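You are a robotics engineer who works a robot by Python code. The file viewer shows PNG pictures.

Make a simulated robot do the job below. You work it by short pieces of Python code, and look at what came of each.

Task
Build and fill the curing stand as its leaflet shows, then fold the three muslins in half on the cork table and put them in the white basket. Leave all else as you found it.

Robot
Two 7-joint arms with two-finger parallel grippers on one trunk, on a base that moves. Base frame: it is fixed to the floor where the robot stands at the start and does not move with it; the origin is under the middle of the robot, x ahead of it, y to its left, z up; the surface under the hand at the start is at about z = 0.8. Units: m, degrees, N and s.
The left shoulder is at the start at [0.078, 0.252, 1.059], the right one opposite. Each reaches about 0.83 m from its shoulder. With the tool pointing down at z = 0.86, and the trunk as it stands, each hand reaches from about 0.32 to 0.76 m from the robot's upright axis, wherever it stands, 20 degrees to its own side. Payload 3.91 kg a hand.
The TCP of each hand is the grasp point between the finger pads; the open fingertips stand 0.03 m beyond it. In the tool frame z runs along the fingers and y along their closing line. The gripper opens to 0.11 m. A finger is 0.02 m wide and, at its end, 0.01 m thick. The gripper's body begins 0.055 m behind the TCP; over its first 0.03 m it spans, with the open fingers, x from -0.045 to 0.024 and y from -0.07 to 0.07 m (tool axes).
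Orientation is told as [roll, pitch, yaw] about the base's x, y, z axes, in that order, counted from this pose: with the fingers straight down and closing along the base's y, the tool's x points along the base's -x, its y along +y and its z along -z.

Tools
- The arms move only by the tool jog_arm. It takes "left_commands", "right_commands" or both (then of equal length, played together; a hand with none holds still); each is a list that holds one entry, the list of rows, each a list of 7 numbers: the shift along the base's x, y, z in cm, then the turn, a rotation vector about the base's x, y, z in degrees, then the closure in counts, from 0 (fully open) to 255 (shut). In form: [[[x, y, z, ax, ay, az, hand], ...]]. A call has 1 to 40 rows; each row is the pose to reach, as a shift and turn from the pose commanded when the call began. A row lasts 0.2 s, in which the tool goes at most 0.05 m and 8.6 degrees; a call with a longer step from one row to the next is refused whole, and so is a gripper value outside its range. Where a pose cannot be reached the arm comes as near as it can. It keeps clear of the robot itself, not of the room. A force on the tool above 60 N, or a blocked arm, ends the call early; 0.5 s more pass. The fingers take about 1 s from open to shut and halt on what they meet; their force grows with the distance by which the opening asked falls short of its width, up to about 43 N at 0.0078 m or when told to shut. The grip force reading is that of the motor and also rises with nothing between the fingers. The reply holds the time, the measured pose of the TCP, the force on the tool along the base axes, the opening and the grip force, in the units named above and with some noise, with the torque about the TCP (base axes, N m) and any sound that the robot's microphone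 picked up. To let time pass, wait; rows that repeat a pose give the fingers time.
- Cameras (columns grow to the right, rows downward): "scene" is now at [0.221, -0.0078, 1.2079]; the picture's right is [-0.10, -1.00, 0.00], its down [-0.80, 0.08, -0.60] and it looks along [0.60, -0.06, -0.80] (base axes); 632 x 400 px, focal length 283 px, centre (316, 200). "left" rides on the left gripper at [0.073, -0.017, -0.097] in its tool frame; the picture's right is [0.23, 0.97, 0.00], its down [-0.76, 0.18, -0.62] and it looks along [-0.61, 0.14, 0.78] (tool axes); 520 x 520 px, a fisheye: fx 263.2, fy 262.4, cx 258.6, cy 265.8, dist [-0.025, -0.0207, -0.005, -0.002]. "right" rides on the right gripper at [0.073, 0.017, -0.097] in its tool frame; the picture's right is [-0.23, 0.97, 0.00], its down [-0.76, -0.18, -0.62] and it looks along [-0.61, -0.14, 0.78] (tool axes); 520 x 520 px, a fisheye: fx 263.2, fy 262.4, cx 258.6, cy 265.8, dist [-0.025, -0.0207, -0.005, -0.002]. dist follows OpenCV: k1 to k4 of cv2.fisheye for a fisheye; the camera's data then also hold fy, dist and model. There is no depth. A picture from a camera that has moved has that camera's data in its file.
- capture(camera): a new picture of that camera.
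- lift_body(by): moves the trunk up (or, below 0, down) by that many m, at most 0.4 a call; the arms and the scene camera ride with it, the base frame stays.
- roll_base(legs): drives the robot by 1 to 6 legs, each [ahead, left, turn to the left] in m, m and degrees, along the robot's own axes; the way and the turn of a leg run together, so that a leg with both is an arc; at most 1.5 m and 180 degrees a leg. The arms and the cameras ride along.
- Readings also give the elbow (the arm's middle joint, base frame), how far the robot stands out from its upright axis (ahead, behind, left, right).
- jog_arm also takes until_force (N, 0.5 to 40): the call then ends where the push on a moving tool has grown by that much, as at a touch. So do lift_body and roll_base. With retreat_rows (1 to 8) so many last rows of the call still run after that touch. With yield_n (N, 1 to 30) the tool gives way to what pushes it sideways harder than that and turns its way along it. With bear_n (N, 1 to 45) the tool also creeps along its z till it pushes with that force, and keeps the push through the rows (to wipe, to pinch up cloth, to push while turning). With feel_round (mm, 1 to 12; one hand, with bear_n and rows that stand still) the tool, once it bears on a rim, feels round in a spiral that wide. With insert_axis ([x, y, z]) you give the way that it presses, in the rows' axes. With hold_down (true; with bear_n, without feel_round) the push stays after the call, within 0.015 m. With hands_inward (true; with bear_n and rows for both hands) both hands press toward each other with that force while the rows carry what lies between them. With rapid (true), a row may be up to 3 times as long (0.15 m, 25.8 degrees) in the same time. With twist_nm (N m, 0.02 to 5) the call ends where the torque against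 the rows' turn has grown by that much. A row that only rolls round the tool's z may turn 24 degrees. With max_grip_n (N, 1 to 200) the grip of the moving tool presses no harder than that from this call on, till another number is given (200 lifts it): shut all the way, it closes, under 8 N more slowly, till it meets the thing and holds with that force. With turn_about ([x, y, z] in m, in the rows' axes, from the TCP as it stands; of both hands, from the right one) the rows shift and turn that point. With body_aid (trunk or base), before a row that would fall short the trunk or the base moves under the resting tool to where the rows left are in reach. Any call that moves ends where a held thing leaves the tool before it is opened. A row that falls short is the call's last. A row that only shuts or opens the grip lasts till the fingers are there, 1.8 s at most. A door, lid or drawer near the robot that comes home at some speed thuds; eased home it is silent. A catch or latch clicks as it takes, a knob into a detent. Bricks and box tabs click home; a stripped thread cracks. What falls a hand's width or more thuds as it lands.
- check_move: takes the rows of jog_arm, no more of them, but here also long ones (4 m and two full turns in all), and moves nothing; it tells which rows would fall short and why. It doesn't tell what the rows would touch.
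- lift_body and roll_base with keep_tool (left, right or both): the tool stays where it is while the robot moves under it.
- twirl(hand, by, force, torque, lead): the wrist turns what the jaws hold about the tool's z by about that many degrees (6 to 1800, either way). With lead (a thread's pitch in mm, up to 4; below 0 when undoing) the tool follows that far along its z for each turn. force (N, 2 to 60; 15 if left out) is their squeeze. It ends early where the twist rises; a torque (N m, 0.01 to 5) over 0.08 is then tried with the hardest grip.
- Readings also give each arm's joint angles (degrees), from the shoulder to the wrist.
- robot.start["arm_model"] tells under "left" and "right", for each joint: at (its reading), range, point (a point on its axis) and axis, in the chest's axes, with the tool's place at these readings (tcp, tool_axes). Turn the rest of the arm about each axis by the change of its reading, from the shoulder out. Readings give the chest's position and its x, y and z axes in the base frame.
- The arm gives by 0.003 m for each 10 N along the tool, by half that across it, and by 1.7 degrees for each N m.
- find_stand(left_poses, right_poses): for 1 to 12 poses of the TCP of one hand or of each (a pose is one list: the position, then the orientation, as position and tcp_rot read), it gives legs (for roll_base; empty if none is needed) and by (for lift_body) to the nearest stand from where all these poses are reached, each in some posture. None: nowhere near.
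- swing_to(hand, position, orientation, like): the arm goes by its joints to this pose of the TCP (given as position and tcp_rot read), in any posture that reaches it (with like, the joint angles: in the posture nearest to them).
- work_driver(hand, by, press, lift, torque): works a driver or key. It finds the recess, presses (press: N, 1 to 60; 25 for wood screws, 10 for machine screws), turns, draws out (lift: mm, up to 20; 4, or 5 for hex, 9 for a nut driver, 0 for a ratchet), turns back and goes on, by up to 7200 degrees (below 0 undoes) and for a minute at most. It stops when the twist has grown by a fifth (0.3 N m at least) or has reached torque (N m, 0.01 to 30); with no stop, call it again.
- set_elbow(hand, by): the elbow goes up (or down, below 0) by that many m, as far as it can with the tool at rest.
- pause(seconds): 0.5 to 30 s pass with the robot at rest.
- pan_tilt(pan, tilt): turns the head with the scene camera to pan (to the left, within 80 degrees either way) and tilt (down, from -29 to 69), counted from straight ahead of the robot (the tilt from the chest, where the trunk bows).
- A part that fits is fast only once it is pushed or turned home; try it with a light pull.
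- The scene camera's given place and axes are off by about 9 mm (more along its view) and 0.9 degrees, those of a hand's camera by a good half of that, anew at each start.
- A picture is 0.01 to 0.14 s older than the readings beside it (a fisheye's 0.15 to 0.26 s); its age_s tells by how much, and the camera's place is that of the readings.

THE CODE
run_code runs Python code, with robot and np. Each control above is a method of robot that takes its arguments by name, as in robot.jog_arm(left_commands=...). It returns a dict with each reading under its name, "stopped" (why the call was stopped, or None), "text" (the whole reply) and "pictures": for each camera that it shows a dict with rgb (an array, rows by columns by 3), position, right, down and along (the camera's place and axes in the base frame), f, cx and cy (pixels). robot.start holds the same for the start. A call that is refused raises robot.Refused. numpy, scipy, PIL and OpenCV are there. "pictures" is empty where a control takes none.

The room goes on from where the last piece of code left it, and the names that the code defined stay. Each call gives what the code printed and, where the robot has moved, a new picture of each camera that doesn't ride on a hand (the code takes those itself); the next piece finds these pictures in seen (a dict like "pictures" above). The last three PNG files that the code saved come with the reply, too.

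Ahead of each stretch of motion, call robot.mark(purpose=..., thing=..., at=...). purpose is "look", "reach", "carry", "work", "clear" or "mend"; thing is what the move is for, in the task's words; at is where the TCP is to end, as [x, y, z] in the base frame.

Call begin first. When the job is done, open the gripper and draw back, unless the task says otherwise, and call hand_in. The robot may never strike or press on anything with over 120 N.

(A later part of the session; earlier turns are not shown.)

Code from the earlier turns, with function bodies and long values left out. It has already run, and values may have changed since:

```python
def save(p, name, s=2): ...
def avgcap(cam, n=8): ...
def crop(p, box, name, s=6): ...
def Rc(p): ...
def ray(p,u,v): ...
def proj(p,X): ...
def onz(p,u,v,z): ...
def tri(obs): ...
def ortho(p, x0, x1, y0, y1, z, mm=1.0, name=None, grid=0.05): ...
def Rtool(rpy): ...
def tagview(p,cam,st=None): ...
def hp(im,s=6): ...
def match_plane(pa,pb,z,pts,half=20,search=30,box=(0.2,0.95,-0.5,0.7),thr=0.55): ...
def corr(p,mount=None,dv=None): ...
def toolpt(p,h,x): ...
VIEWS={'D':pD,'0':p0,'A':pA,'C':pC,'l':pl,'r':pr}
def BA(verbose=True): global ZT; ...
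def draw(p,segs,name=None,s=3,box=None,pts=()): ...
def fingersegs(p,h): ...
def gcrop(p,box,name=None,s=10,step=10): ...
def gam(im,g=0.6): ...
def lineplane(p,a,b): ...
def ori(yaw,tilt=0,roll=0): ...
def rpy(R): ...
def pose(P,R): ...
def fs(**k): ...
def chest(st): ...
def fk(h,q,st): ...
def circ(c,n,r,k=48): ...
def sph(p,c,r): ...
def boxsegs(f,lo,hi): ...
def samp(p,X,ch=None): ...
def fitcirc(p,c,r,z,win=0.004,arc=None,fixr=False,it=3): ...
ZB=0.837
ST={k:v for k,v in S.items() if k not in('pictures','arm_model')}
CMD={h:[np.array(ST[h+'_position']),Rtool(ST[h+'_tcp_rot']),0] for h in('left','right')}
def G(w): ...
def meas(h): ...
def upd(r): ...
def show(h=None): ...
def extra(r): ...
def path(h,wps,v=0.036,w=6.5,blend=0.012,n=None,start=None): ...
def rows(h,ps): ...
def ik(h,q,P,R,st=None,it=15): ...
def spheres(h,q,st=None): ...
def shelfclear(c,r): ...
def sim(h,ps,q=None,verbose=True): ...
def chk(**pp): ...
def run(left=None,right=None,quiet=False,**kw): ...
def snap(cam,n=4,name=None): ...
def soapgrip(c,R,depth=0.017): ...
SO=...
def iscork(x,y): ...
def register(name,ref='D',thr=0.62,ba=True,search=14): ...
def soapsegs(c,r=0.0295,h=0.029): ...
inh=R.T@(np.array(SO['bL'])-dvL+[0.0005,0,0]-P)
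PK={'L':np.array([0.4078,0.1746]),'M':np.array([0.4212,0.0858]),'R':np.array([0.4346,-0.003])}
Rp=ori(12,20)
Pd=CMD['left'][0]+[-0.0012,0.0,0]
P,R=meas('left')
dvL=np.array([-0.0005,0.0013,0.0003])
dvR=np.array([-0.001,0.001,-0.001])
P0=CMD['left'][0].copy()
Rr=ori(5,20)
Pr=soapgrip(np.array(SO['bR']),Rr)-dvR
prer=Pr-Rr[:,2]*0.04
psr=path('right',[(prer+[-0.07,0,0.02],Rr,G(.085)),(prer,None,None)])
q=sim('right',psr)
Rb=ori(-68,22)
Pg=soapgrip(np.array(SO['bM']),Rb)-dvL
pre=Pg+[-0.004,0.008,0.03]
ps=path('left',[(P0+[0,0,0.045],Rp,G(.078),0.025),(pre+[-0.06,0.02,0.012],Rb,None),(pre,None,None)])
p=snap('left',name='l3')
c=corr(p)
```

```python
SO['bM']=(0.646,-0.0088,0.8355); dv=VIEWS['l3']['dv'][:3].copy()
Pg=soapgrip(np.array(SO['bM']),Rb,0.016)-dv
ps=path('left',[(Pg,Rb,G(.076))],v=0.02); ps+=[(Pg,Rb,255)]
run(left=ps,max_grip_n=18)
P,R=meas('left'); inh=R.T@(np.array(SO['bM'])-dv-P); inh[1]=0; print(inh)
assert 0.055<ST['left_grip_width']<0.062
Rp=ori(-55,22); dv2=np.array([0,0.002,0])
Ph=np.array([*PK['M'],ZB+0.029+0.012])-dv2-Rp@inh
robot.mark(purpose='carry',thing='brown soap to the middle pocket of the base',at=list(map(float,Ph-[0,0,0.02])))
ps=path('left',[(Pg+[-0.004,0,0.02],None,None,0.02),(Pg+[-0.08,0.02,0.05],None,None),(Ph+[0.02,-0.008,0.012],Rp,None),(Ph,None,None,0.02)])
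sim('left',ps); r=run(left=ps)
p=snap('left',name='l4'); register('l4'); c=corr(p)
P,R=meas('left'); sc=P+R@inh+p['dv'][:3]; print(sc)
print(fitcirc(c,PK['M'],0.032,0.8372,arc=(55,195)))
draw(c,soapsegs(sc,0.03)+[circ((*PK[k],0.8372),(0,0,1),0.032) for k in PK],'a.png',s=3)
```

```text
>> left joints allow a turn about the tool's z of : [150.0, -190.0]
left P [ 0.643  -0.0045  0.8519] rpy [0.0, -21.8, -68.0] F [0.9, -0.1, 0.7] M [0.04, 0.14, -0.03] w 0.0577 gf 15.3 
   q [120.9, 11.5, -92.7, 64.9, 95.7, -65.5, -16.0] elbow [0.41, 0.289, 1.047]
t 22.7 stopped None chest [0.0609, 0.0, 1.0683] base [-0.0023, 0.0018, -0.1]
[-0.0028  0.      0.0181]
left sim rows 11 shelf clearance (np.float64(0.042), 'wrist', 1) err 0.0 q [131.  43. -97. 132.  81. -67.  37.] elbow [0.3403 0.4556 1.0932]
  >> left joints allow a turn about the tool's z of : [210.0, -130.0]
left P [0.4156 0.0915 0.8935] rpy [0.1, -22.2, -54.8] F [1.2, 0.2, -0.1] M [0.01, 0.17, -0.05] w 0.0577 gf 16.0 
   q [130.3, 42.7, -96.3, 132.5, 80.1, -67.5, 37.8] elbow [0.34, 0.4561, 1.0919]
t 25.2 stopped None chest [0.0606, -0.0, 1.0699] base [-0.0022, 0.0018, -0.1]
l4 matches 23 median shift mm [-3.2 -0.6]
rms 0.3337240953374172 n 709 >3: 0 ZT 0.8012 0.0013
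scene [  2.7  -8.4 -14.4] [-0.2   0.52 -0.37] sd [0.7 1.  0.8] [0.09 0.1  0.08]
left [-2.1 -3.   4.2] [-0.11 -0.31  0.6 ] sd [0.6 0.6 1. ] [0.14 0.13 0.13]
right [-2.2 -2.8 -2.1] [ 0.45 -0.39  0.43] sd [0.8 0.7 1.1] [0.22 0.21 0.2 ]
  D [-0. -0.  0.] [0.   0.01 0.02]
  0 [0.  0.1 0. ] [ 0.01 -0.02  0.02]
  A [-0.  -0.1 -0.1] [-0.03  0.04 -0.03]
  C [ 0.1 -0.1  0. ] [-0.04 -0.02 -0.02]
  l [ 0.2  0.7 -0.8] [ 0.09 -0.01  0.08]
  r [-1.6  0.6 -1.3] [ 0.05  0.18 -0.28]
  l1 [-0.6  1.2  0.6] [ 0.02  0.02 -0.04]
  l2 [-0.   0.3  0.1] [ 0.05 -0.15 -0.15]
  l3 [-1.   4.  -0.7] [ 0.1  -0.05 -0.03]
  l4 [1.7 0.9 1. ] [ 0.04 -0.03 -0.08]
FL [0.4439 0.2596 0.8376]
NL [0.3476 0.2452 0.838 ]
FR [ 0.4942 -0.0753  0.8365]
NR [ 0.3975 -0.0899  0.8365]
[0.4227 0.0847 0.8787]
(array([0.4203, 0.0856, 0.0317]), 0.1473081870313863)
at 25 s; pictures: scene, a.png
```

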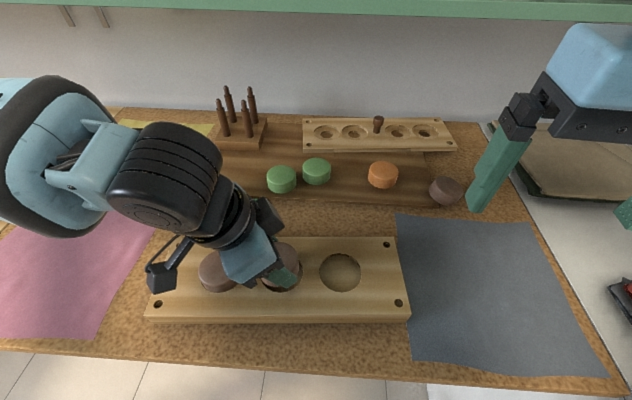

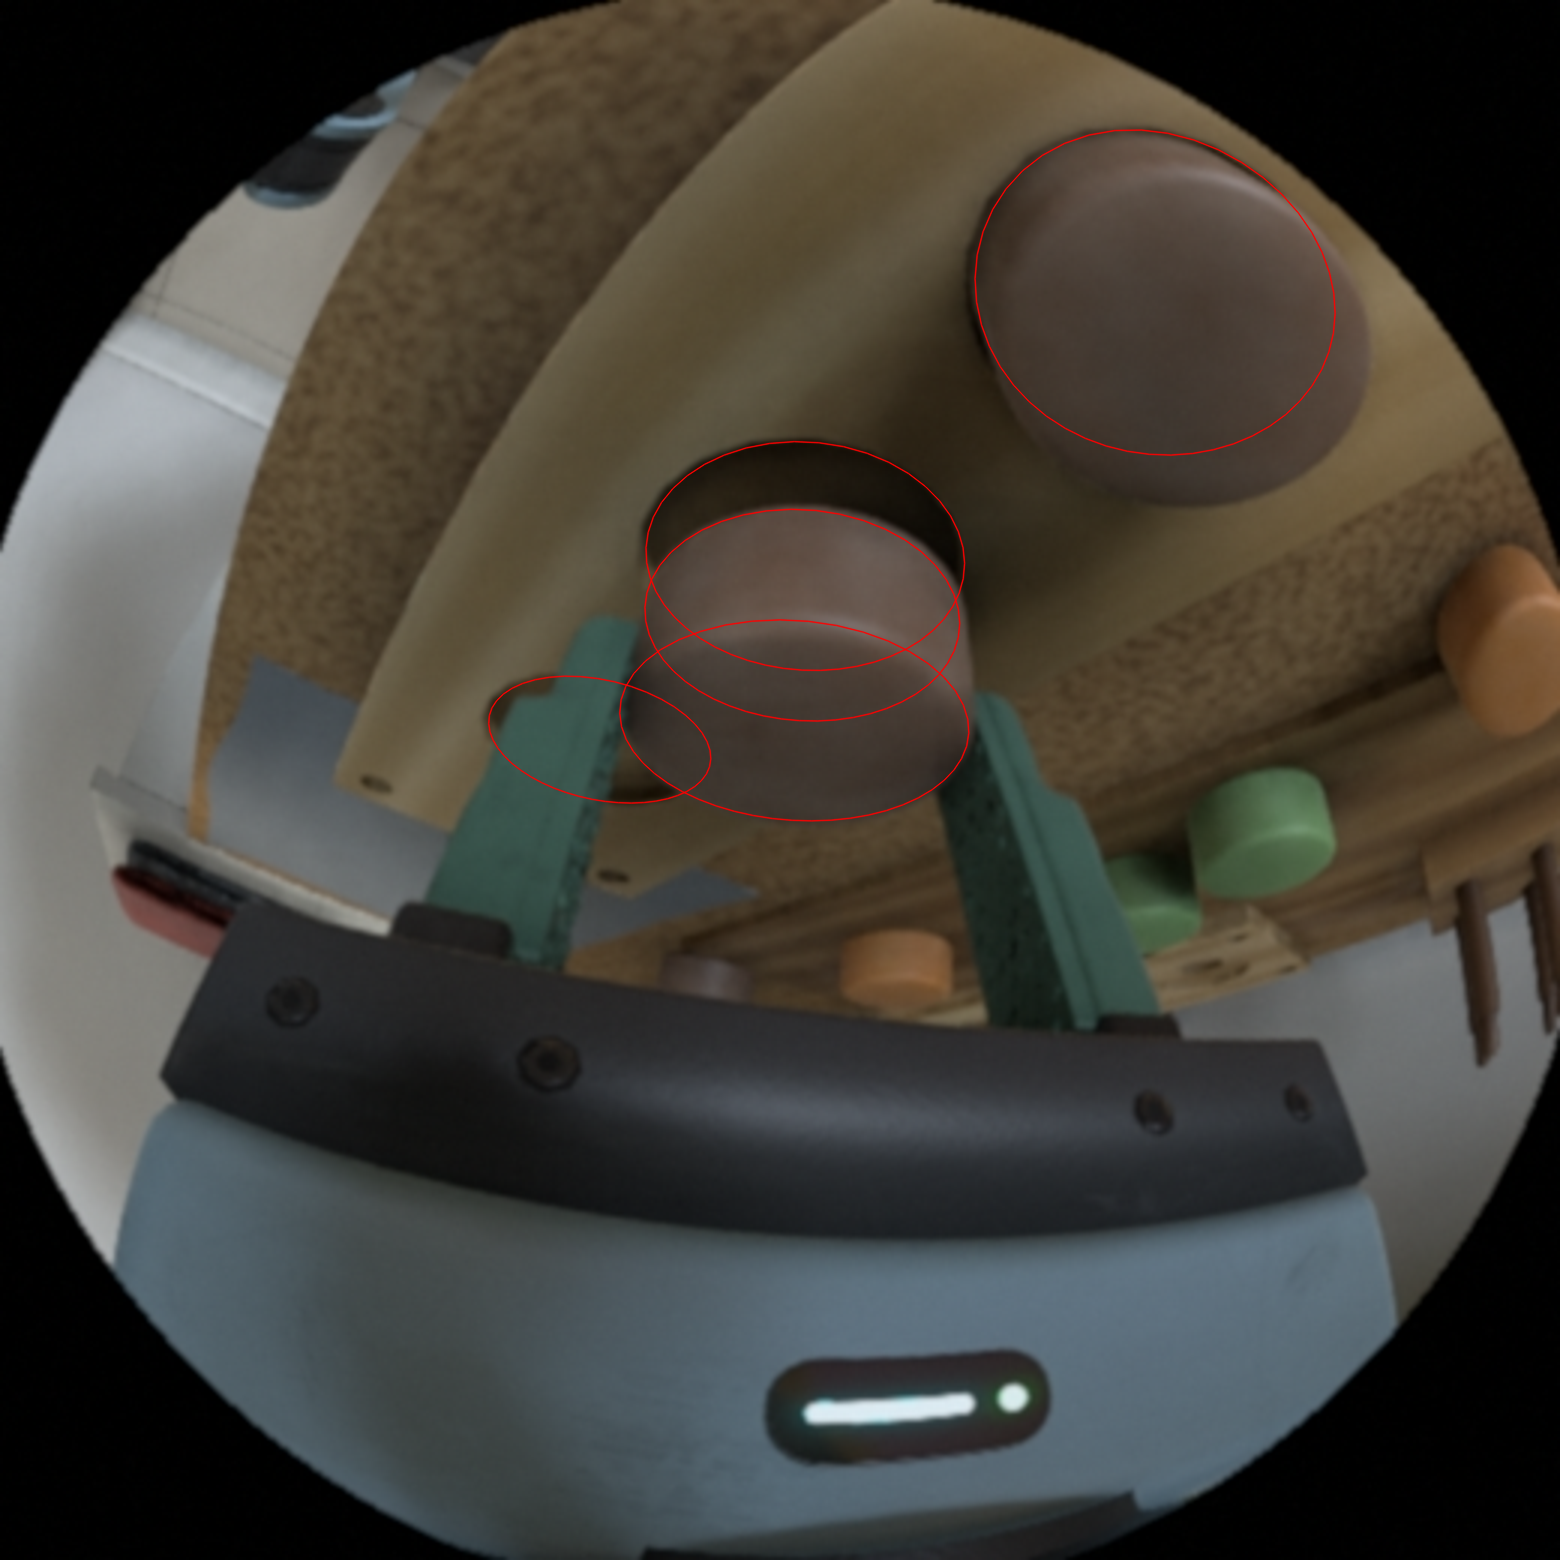

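```python
def lower(h,dxy,depth=0.028,f=3,step=0.004,**kw):
    P,R,g=CMD[h]; Pd=P+[dxy[0],dxy[1],0]
    ps=[(Pd-[0,0,d],R,g) for d in np.arange(step,depth+1e-4,step)]
    return run(**{h:ps},until_force=f,**kw)
r=lower('left',(-0.0022,0.0005))
P,R=meas('left'); print('soap top z',(P+R@inh)[2])
P0=CMD['left'][0].copy()
for t in(40,45,50):
    Rq=ori(4.5,t); print(t)
    ps=path('left',[(P0+[0,0,0.05],Rp,G(.076),0.025),((0.62,0.228,0.925),Rq,G(.045)),((0.715,0.235,0.90),None,None)],start=(P0,Rp,G(.076)))
    q=sim('left',ps)
    for X in((0.757,0.238),(0.82,0.243),(0.815,0.298)): sim('left',path('left',[((*X,0.885),Rq,0),((*X,0.912),Rq,0)],start=ps[-1]),q)
```

```text
>> left joints allow a turn about the tool's z of : [210.0, -140.0]
  >> stopped in row 6 (left hand) : the force on the tool changed by as much as was asked; the commanded pose now lies on the row's line, as far along as the tool got
left P [0.4138 0.0915 0.8774] rpy [0.0, -22.2, -54.7] F [1.0, -1.3, -0.5] M [-0.04, 0.14, -0.03] w 0.0577 gf 15.1 
   q [128.5, 42.6, -98.2, 132.8, 76.9, -66.1, 38.6] elbow [0.3409, 0.4559, 1.0851]
t 26.9 stopped stopped in row 6 (left hand): the force on the tool changed by as much as was asked; the commanded pose now lies on the row's line, as far along as the tool got chest [0.0603, 0.0002, 1.0716] base [-0.0023, 0.0018, -0.1]
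soap top z 0.8616927048146912
40
left sim rows 16 shelf clearance (np.float64(0.044), 'wrist', 15) err 0.0001 q [126.  37. -98.  84.  59. -62.  62.] elbow [0.3614 0.4275 1.0738]
left sim rows 5 shelf clearance (np.float64(0.019), 'wrist', 4) err 0.0001 q [126.  31. -97.  70.  63. -59.  53.] elbow [0.3777 0.3978 1.0753]
left sim rows 6 shelf clearance (np.float64(-0.001), 'fore', 5) err 0.0002 q [123.  18. -94.  41.  72. -54.  35.] elbow [0.4034 0.3248 1.0644]
left sim rows 6 shelf clearance (np.float64(-0.0), 'fore', 5) err 0.0002 q [123.  24. -94.  43.  74. -52.  30.] elbow [0.3932 0.3609 1.0646]
45
left sim rows 17 shelf clearance (np.float64(0.06), 'wrist', 16) err 0.0001 q [125.  38. -98.  87.  51. -60.  67.] elbow [0.3572 0.4345 1.0675]
left sim rows 5 shelf clearance (np.float64(0.032), 'wrist', 4) err 0.0001 q [125.  33. -97.  74.  56. -57.  59.] elbow [0.3731 0.4072 1.0702]
left sim rows 6 shelf clearance (np.float64(0.011), 'fore', 5) err 0.0001 q [123.  21. -95.  48.  65. -50.  43.] elbow [0.3985 0.344  1.0614]
left sim rows 6 shelf clearance (np.float64(0.012), 'fore', 5) err 0.0001 q [123.  27. -95.  50.  68. -48.  38.] elbow [0.3865 0.3787 1.0619]
50
left sim rows 17 shelf clearance (np.float64(0.076), 'wrist', 16) err 0.0001 q [123.  39. -98.  90.  43. -59.  72.] elbow [0.3533 0.4404 1.0601]
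left sim rows 5 shelf clearance (np.float64(0.047), 'wrist', 4) err 0.0001 q [124.  34. -97.  78.  48. -55.  65.] elbow [0.3691 0.4149 1.0641]
left sim rows 6 shelf clearance (np.float64(0.023), 'fore', 5) err 0.0001 q [122.  24. -96.  54.  57. -47.  50.] elbow [0.3942 0.358  1.0578]
left sim rows 6 shelf clearance (np.float64(0.025), 'fore', 5) err 0.0001 q [123.  30. -96.  56.  60. -44.  46.] elbow [0.3807 0.392  1.0589]
at 27 s; pictures: scene
```

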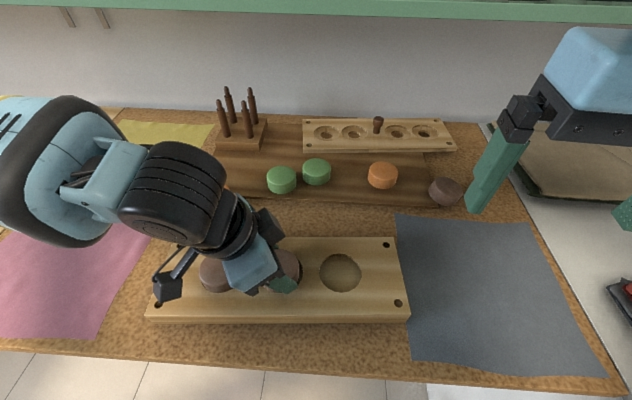

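```python
r=lower('left',(0.0005,-0.0015),depth=0.009,step=0.003)
P,R=meas('left'); print('soap top z',(P+R@inh)[2])
p=snap('left'); save(p,'a.png',2)
```

```text
>> left joints allow a turn about the tool's z of : [210.0, -140.0]
  >> stopped in row 3 (left hand) : the force on the tool changed by as much as was asked; the commanded pose now lies on the row's line, as far along as the tool got
left P [0.4144 0.0904 0.8742] rpy [0.2, -22.2, -54.7] F [0.9, 0.5, 0.8] M [0.0, 0.11, -0.04] w 0.0577 gf 16.1 
   q [128.0, 42.3, -98.3, 132.6, 76.2, -66.1, 38.9] elbow [0.3419, 0.4538, 1.083]
t 28.1 stopped stopped in row 3 (left hand): the force on the tool changed by as much as was asked; the commanded pose now lies on the row's line, as far along as the tool got chest [0.0602, 0.0003, 1.0716] base [-0.0022, 0.0018, -0.1]
soap top z 0.858492806850074
at 28 s; pictures: scene, a.png
```

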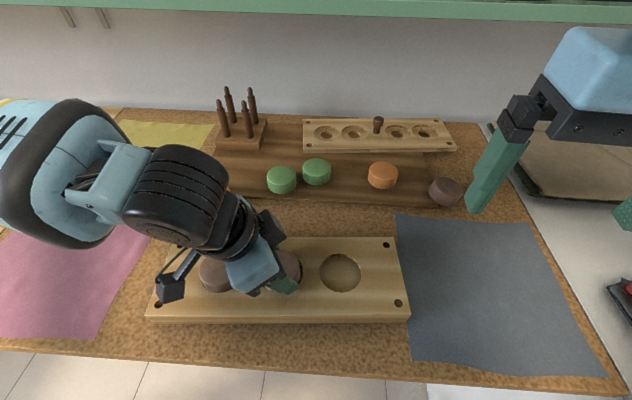

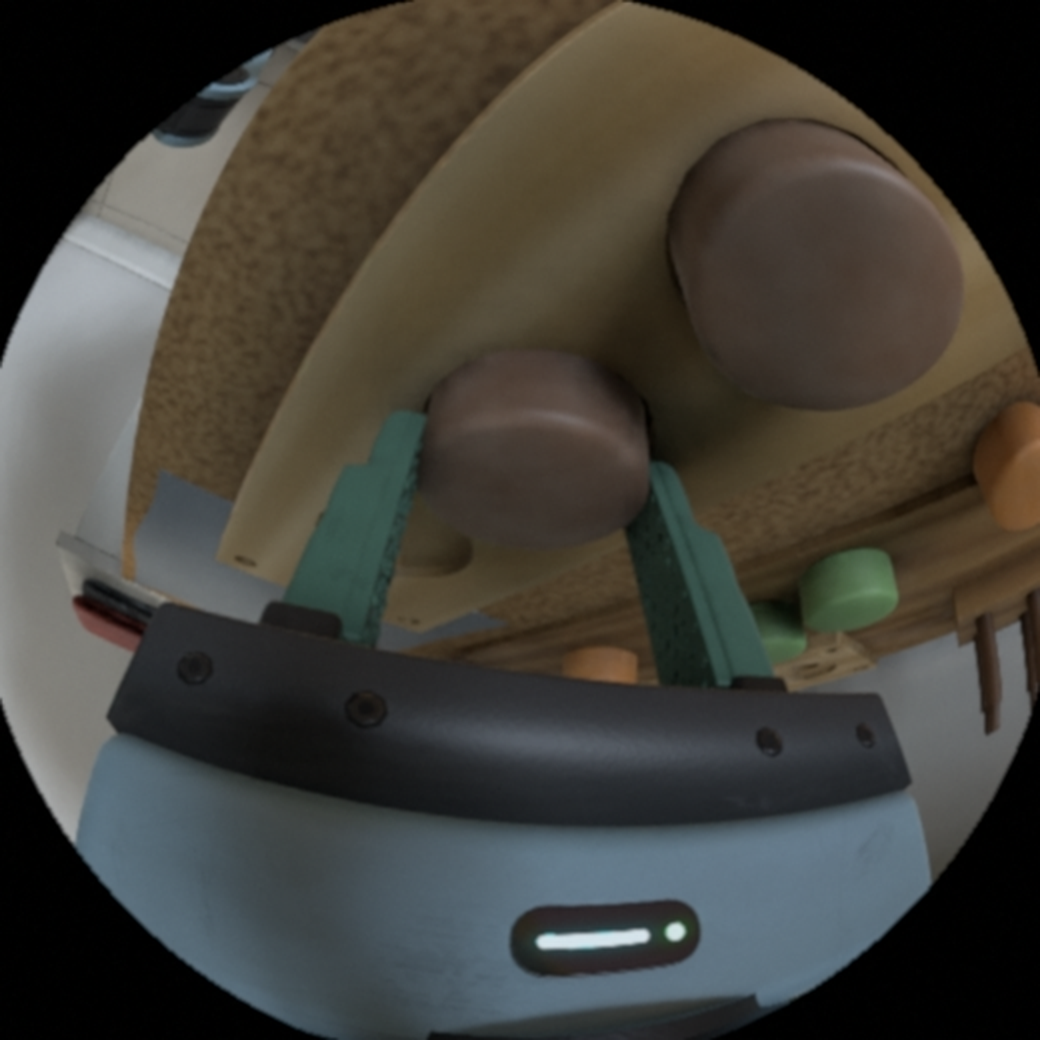

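```python
P0=CMD['left'][0].copy()
robot.mark(purpose='clear',thing='brown soap (middle)',at=list(map(float,P0+[0,0,0.05])))
run(left=[(P0,CMD['left'][1],G(.076))],quiet=True)
Rq=ori(4.5,45)
robot.mark(purpose='reach',thing='first post',at=[0.757,0.238,0.888])
ps=path('left',[(P0+[0,0,0.05],Rp,G(.076),0.025),((0.62,0.226,0.93),Rq,G(.045)),((0.705,0.233,0.905),None,None)])
sim('left',ps); run(left=ps)
pq=snap('left',name='l5')
Rr=ori(5,20); Pr=soapgrip(np.array(SO['bR']),Rr)-dvR; prer=Pr-Rr[:,2]*0.04
robot.mark(purpose='reach',thing='brown soap (right)',at=list(map(float,Pr)))
psr=path('right',[(prer+[-0.07,0,0.02],Rr,G(.085)),(prer,None,None)]); sim('right',psr); run(right=psr)
p=snap('right',name='r1'); register('r1'); c=corr(p)
draw(c,sum([soapsegs(SO[k],0.03) for k in('oR','bR')],[])+fingersegs(p,'right'),'a.png',s=3)
save(pq,'b.png',3)
```

```text
>> left_mean force : [0.8, 0.26, 0.76]
  >> right_mean force : [0.0, 0.03, 0.17]
  >> left joints allow a turn about the tool's z of : [210.0, -140.0]
left sim rows 16 shelf clearance (np.float64(0.062), 'wrist', 15) err 0.0001 q [125.  39. -98.  90.  51. -62.  68.] elbow [0.3537 0.4397 1.0698]
  >> left joints allow a turn about the tool's z of : [260.0, -180.0]
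left P [0.7047 0.2333 0.9057] rpy [-0.2, -44.9, 4.5] F [2.1, 1.1, 0.1] M [-0.13, 0.22, -0.1] w 0.044 gf 0.1 
   q [124.3, 39.3, -96.7, 90.0, 50.7, -61.8, 67.4] elbow [0.3529, 0.4399, 1.0681]
t 32.2 stopped None chest [0.0599, 0.0, 1.0725] base [-0.0023, 0.0018, -0.1]
right sim rows 11 shelf clearance (np.float64(0.075), 'wrist', 10) err 0.0001 q [ 130.   38. -100.   91.  -99.   71. -129.] elbow [ 0.3549 -0.4344  1.0936]
  >> right joints allow a turn about the tool's z of : [330.0, -40.0]
right P [ 0.6313 -0.2056  0.8865] rpy [0.3, -19.9, 5.1] F [-0.1, 0.0, 0.1] M [0.0, 0.0, 0.0] w 0.0855 gf 0.0 
   q [129.6, 38.3, -99.9, 91.1, -99.4, 71.1, -129.9] elbow [0.355, -0.4352, 1.091]
t 34.8 stopped None chest [0.06, -0.0001, 1.0714] base [-0.0023, 0.0018, -0.1]
r1 matches 8 median shift mm [12.2 -0.5]
rms 0.3635871059113507 n 751 >3: 1 ZT 0.8016 0.0011
scene [  2.6  -8.8 -14.7] [-0.17  0.5  -0.4 ] sd [0.7 1.  0.8] [0.09 0.09 0.08]
left [-2.2 -2.9  4. ] [-0.12 -0.28  0.58] sd [0.6 0.6 0.9] [0.14 0.13 0.13]
right [-2.5 -2.6 -2.4] [ 0.53 -0.32  0.36] sd [0.7 0.7 1.1] [0.19 0.19 0.17]
  D [-0. -0.  0.] [-0.    0.01  0.02]
  0 [0.  0.1 0. ] [ 0.01 -0.02  0.02]
  A [-0.  -0.1 -0.1] [-0.04  0.03 -0.03]
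  C [ 0.1 -0.1  0. ] [-0.04 -0.03 -0.01]
  l [ 0.2  0.9 -0.4] [ 0.09 -0.02  0.09]
  r [-1.   0.6 -0.9] [ 0.03  0.1  -0.34]
  l1 [-0.4  1.5  0.8] [ 0.03  0.02 -0.04]
  l2 [0.2 0.4 0.4] [ 0.05 -0.15 -0.15]
  l3 [-0.6  4.2 -0.5] [ 0.1  -0.05 -0.02]
  l4 [1.8 1.  1.2] [ 0.06 -0.03 -0.07]
  l5 [0. 0. 0.] [0. 0. 0.]
  r1 [-7.1 -0.4 -2.3] [-0.02  0.1   0.07]
FL [0.444  0.2598 0.838 ]
NL [0.3477 0.2453 0.8384]
FR [ 0.4945 -0.0752  0.8369]
NR [ 0.3978 -0.0898  0.8369]
at 35 s; pictures: scene, a.png, b.png
```

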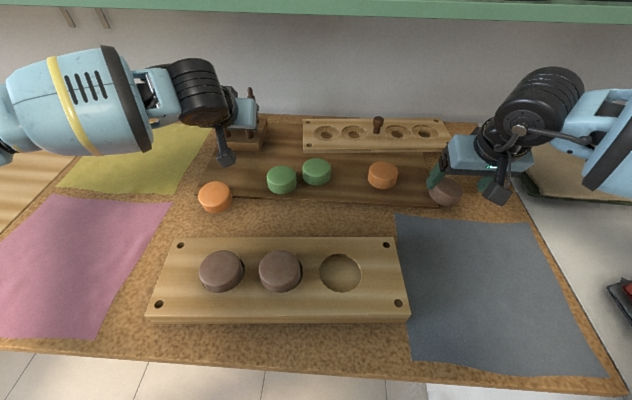

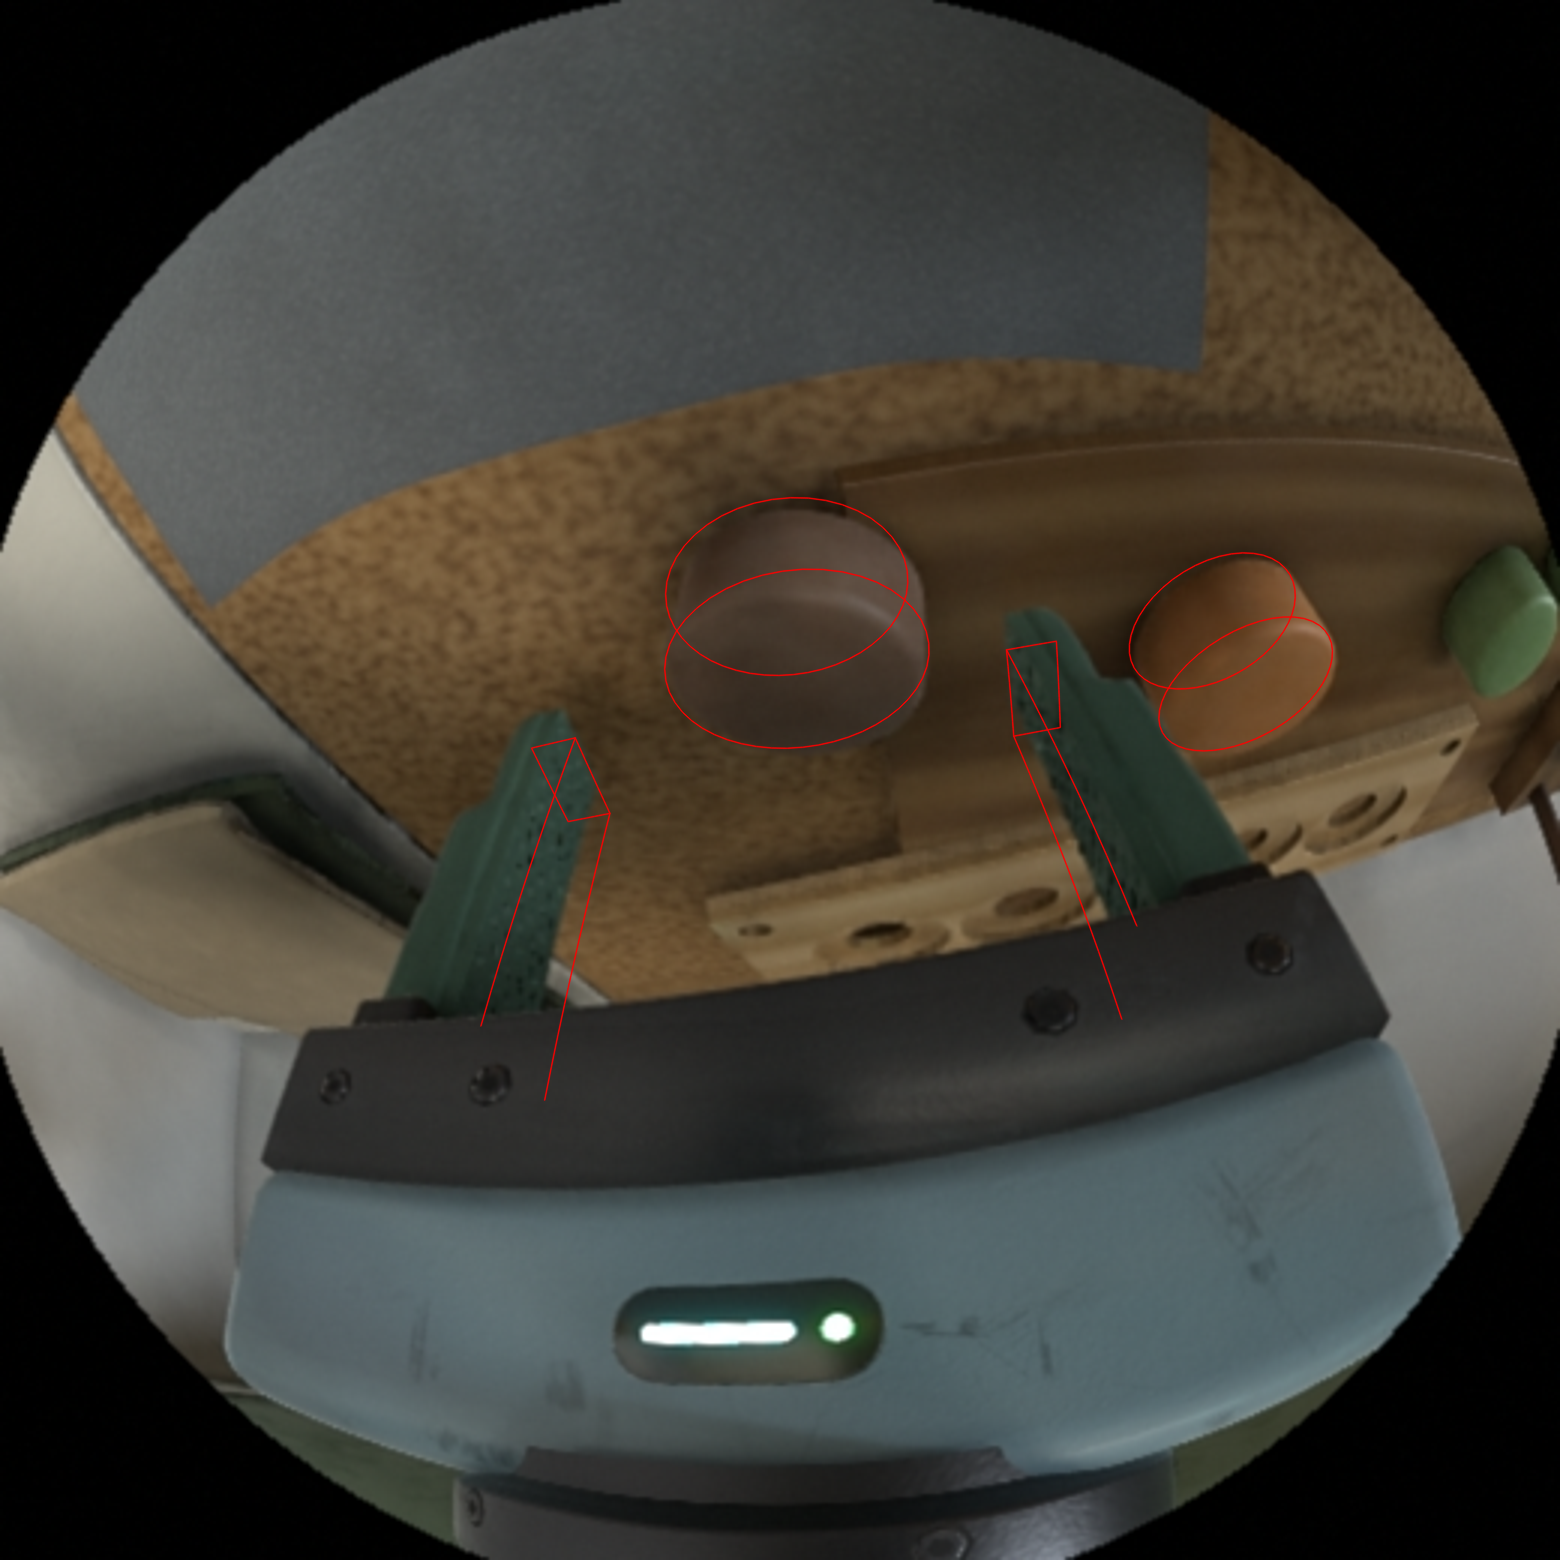

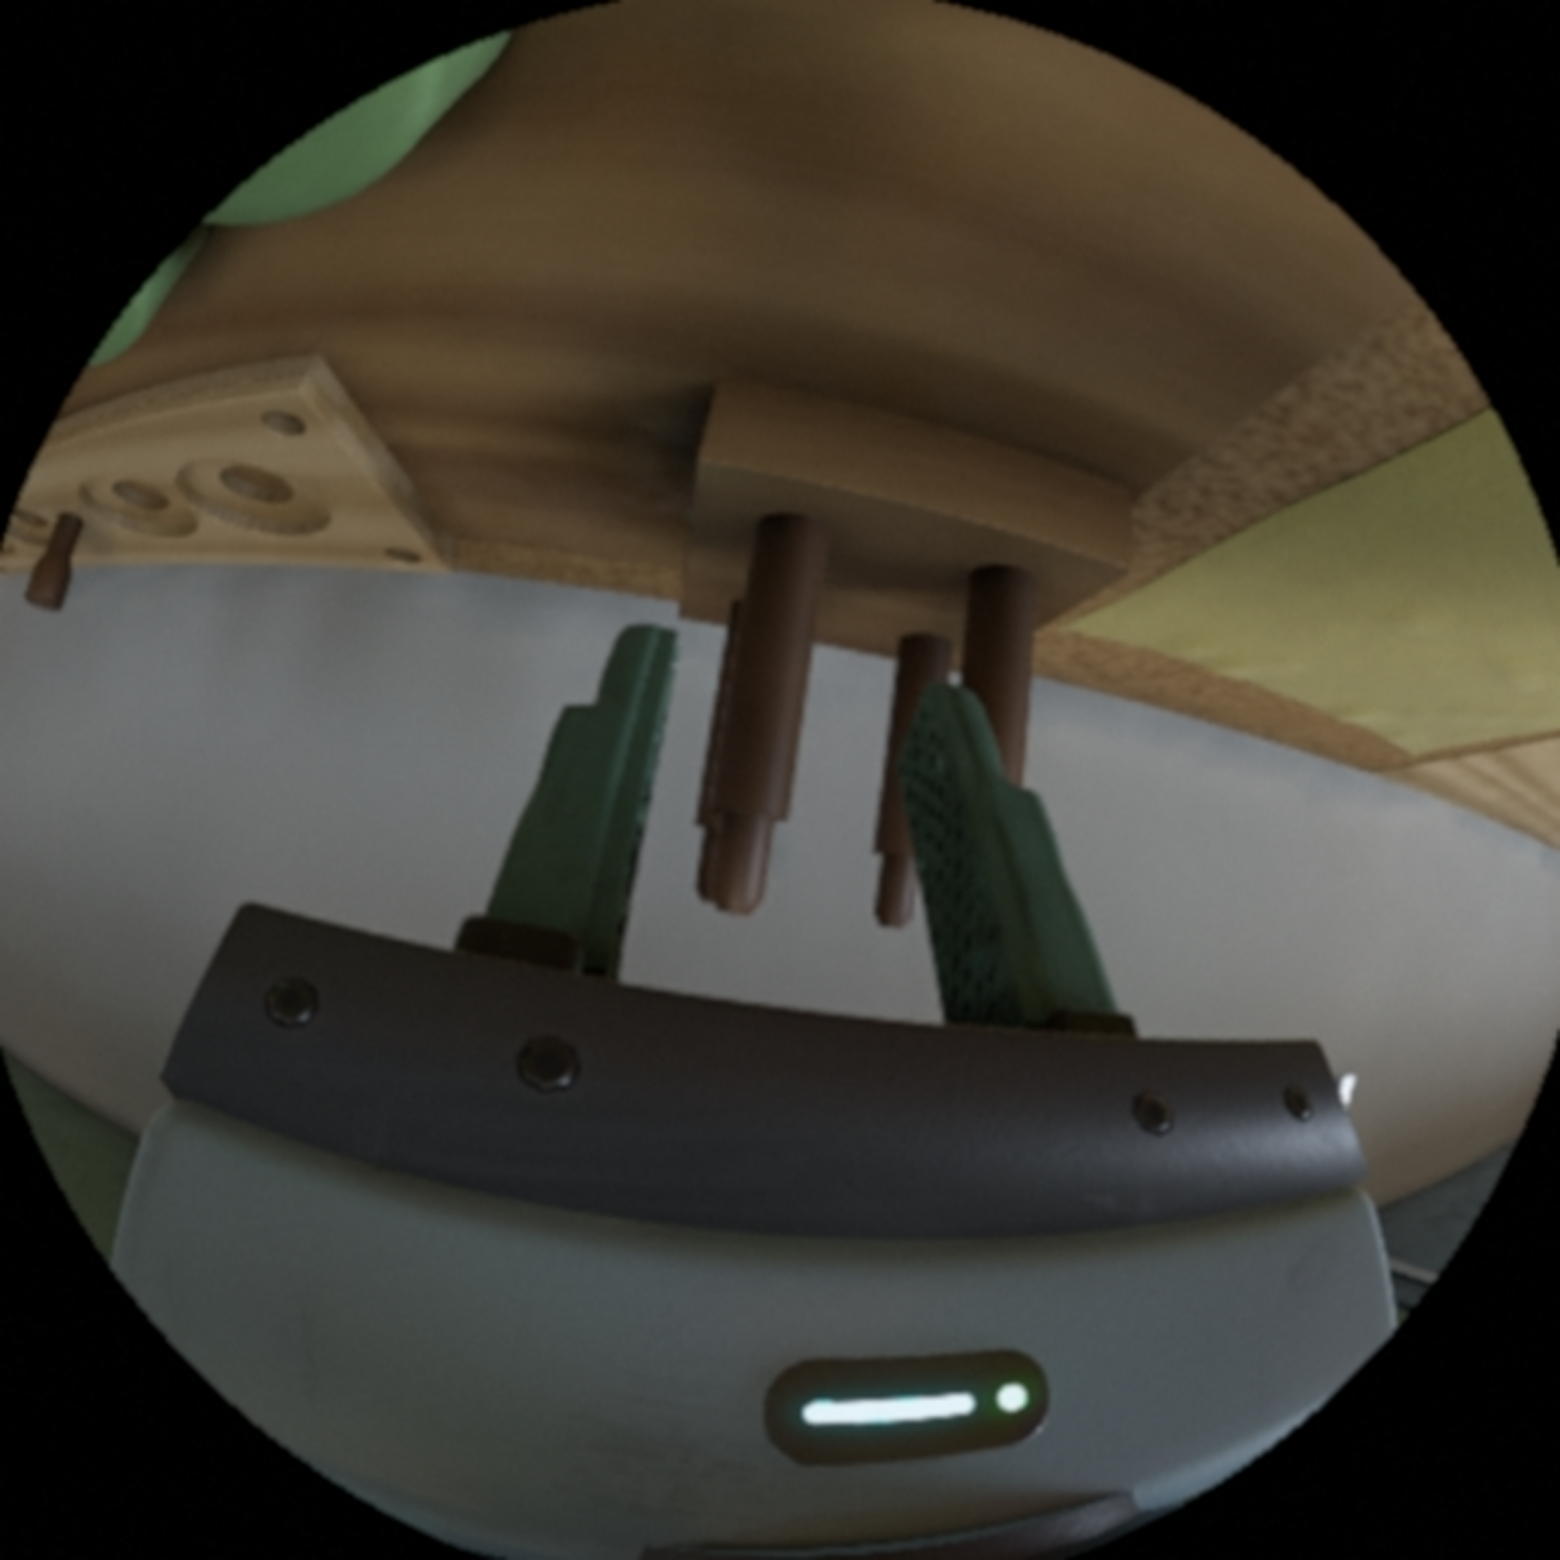

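```python
dv=VIEWS['r1']['dv'][:3].copy(); SO['bR']=(0.654,-0.2012,0.8345)
Pg=soapgrip(np.array(SO['bR']),Rr,0.016)-dv
robot.mark(purpose='reach',thing='brown soap (right)',at=list(map(float,Pg)))
ps=path('right',[(Pg,Rr,G(.085))],v=0.02); ps+=[(Pg,Rr,255)]
run(right=ps,max_grip_n=18)
P,R=meas('right'); inh=R.T@(np.array(SO['bR'])-dv-P); inh[1]=0; print(inh)
assert 0.055<ST['right_grip_width']<0.062
Rp=ori(8,20); dv2=np.array([-0.003,0.0,-0.001])
Ph=np.array([*PK['R'],ZB+0.029+0.012])-dv2-Rp@inh
robot.mark(purpose='carry',thing='brown soap to the right pocket of the base',at=list(map(float,Ph-[0,0,0.02])))
ps=path('right',[(Pg+[-0.008,0,0.04],None,None,0.025),(Ph+[0.02,-0.02,0.012],Rp,None),(Ph,None,None,0.02)])
sim('right',ps); r=run(right=ps)
p=snap('right',name='r2'); register('r2'); c=corr(p)
P,R=meas('right'); sc=P+R@inh+p['dv'][:3]; print(sc)
print(fitcirc(c,PK['R'],0.032,0.8372,arc=(120,250)))
draw(c,soapsegs(sc,0.03)+[circ((*PK[k],0.8372),(0,0,1),0.032) for k in PK],'a.png',s=3)
```

```text
>> right joints allow a turn about the tool's z of : [310.0, -40.0]
right P [ 0.6533 -0.2014  0.8532] rpy [0.3, -20.0, 5.1] F [-0.2, -0.3, 2.5] M [0.02, 0.0, 0.01] w 0.0603 gf 11.4 
   q [125.8, 34.9, -100.4, 84.5, -101.0, 67.7, -132.1] elbow [0.367, -0.4181, 1.073]
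t 37.4 stopped None chest [0.0599, -0.0001, 1.0715] base [-0.0023, 0.0018, -0.1]
[-0.0017  0.      0.018 ]
right sim rows 13 shelf clearance (np.float64(0.065), 'wrist', 1) err 0.0001 q [ 133.   16.  -97.  119. -103.   83.  -83.] elbow [ 0.3996 -0.3168  1.1176]
  >> right joints allow a turn about the tool's z of : [270.0, -90.0]
right P [ 0.4303 -0.0045  0.8951] rpy [0.0, -20.2, 8.0] F [-0.2, -0.1, -1.0] M [0.01, -0.02, 0.01] w 0.0581 gf 14.9 
   q [133.7, 16.3, -97.8, 119.7, -103.2, 82.7, -82.9] elbow [0.4, -0.317, 1.1192]
t 40.3 stopped None chest [0.0606, -0.0, 1.07] base [-0.0023, 0.0018, -0.1]
r2 matches 16 median shift mm [2.9 0.2]
rms 0.3704297828041828 n 791 >3: 1 ZT 0.8015 0.0011
scene [  2.5  -9.1 -14.7] [-0.18  0.49 -0.41] sd [0.7 1.  0.8] [0.09 0.09 0.07]
left [-2.1 -2.9  4.1] [-0.13 -0.27  0.59] sd [0.6 0.6 0.9] [0.14 0.13 0.13]
right [-3.1 -2.4 -3. ] [ 0.6  -0.17  0.4 ] sd [0.6 0.6 1. ] [0.16 0.16 0.15]
  D [-0. -0.  0.] [-0.    0.01  0.02]
  0 [0.  0.1 0.1] [ 0.01 -0.02  0.02]
  A [ 0.  -0.1 -0.1] [-0.03  0.03 -0.03]
  C [ 0.1 -0.1  0. ] [-0.03 -0.03 -0.01]
  l [ 0.4  1.1 -0.3] [ 0.09 -0.02  0.09]
  r [-0.3  0.8 -1.5] [-0.1   0.08 -0.39]
  l1 [-0.2  1.6  0.8] [ 0.05  0.02 -0.06]
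  l2 [0.3 0.5 0.4] [ 0.04 -0.15 -0.14]
  l3 [-0.4  4.5 -0.4] [ 0.1  -0.05 -0.02]
  l4 [2.  1.2 1.2] [ 0.05 -0.03 -0.06]
  l5 [0. 0. 0.] [0. 0. 0.]
  r1 [-6.1 -0.4 -2.7] [-0.02  0.07  0.05]
  r2 [-3.1 -2.6  0.3] [0.16 0.08 0.12]
FL [0.4442 0.2601 0.838 ]
NL [0.3479 0.2456 0.8383]
FR [ 0.4949 -0.075   0.8368]
NR [ 0.3981 -0.0897  0.8368]
[ 0.4349 -0.006   0.8791]
(array([ 0.4349, -0.0036,  0.0327]), 0.12796777423621483)
at 40 s; pictures: scene, a.png
```

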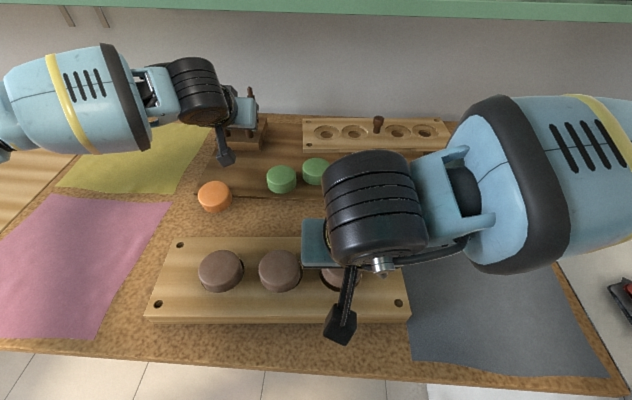

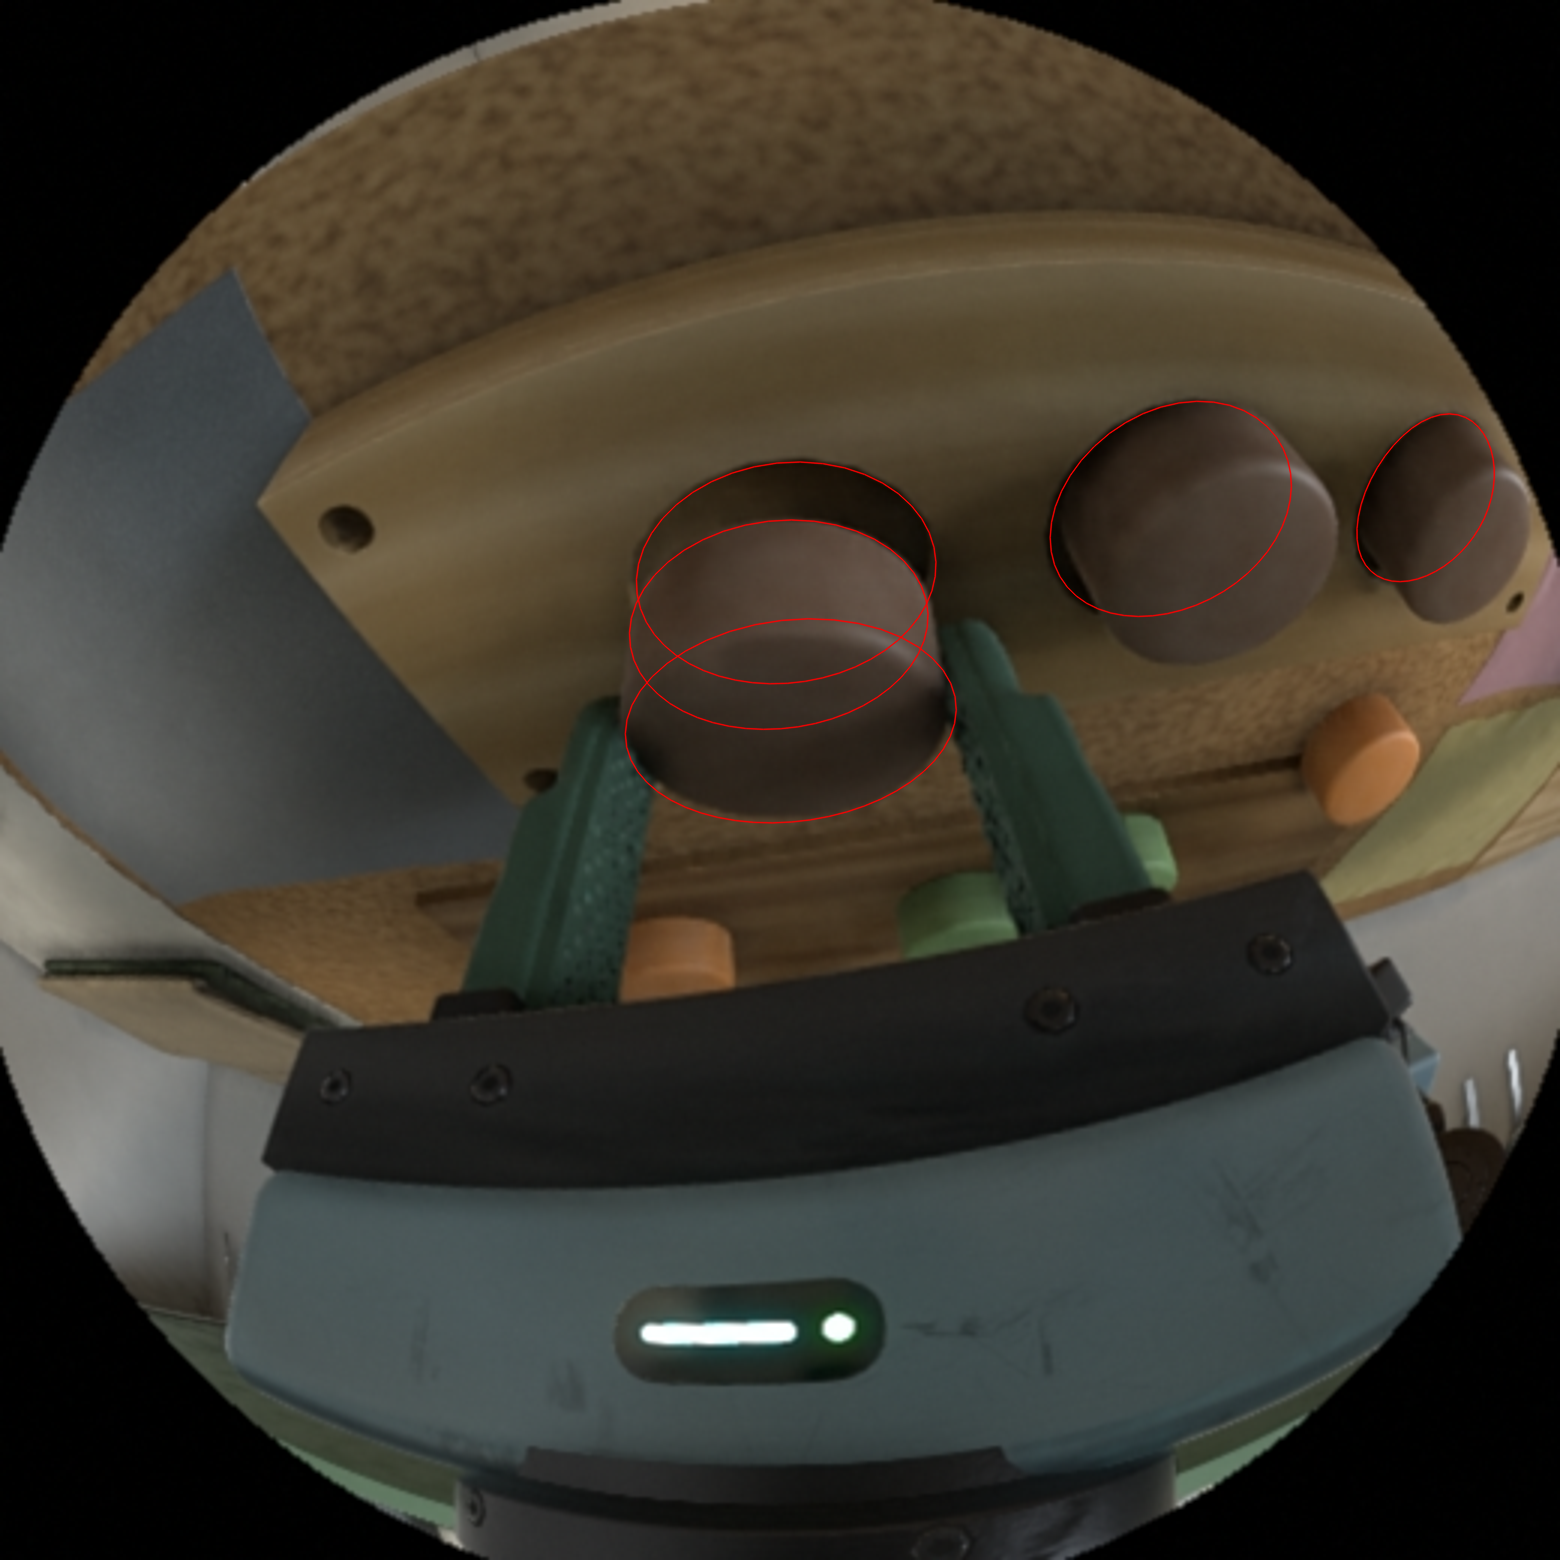

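```python
r=lower('right',(-0.0007,0.0027))
P,R=meas('right'); print('soap top z',(P+R@inh)[2])
p=snap('right'); save(p,'a.png',2)
```

```text
>> right joints allow a turn about the tool's z of : [270.0, -90.0]
  >> stopped in row 6 (right hand) : the force on the tool changed by as much as was asked; the commanded pose now lies on the row's line, as far along as the tool got
right P [ 0.4293 -0.0007  0.8805] rpy [-0.2, -20.2, 8.1] F [-0.4, -0.1, -0.8] M [0.01, -0.04, 0.0] w 0.0577 gf 16.5 
   q [132.2, 15.4, -99.1, 119.4, -105.2, 82.2, -82.1] elbow [0.402, -0.3121, 1.1101]
t 41.9 stopped stopped in row 6 (right hand): the force on the tool changed by as much as was asked; the commanded pose now lies on the row's line, as far along as the tool got chest [0.0606, -0.0, 1.07] base [-0.0022, 0.0018, -0.1]
soap top z 0.8641717932181648
at 42 s; pictures: scene, a.png
```

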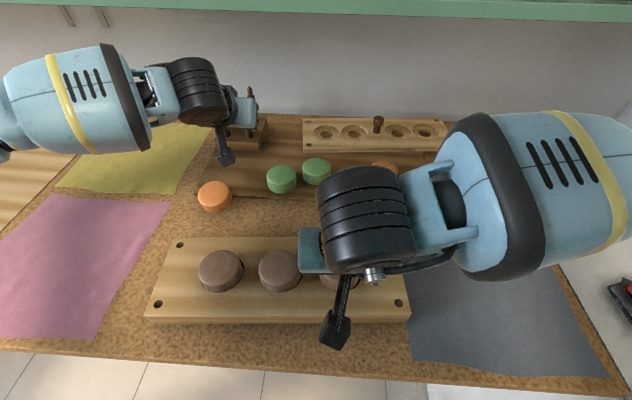

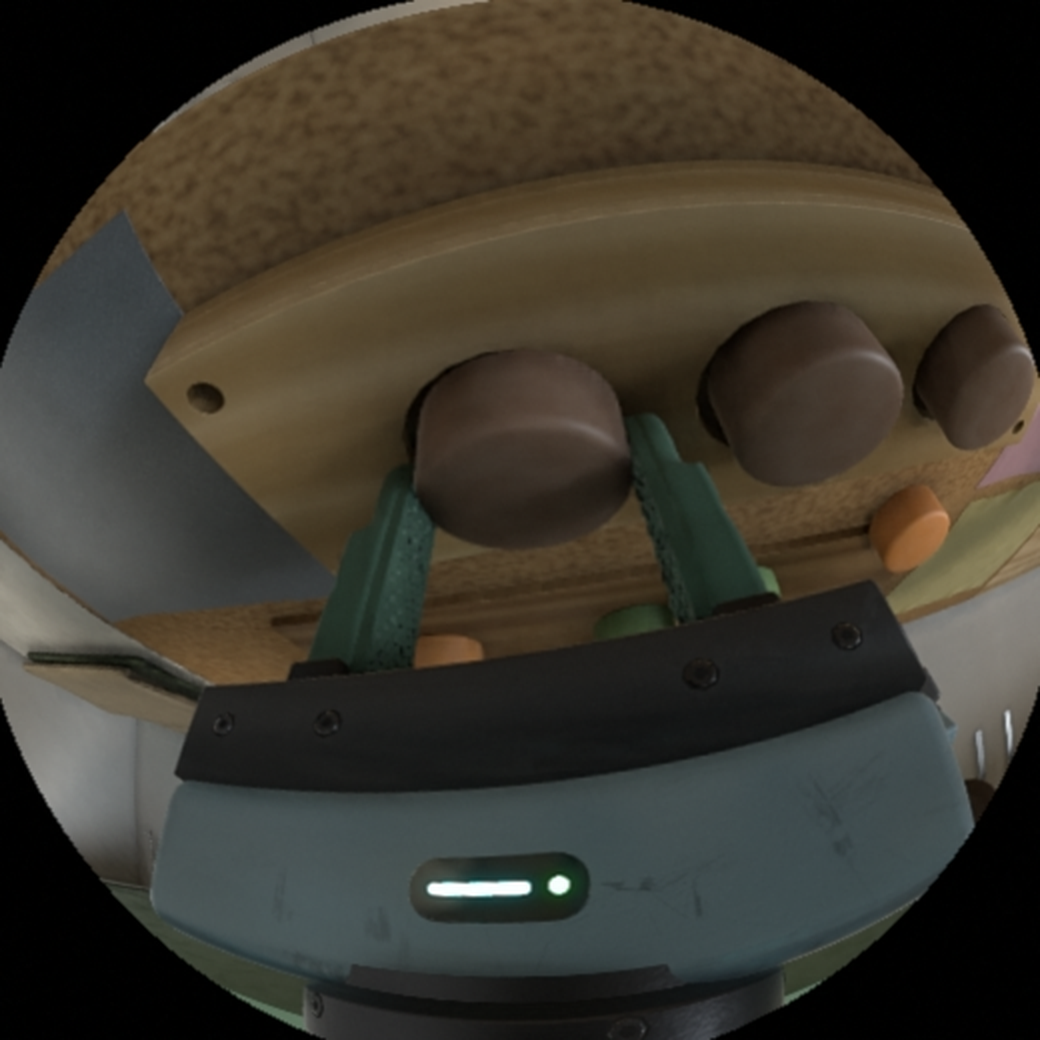

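```python
r=lower('right',(0.0003,-0.0022),depth=0.012,step=0.003)
P,R=meas('right'); print('soap top z',(P+R@inh)[2])
```

```text
>> right joints allow a turn about the tool's z of : [270.0, -90.0]
  >> stopped in row 3 (right hand) : the force on the tool changed by as much as was asked; the commanded pose now lies on the row's line, as far along as the tool got
right P [ 0.4297 -0.003   0.8783] rpy [-0.2, -20.3, 8.1] F [-0.1, 0.0, -0.7] M [-0.02, -0.01, -0.01] w 0.0577 gf 16.0 
   q [132.0, 15.7, -99.3, 119.6, -105.6, 82.1, -82.1] elbow [0.402, -0.3141, 1.1089]
t 42.9 stopped stopped in row 3 (right hand): the force on the tool changed by as much as was asked; the commanded pose now lies on the row's line, as far along as the tool got chest [0.0605, -0.0, 1.07] base [-0.0022, 0.0018, -0.1]
soap top z 0.8619855192020319
at 43 s; pictures: scene
```

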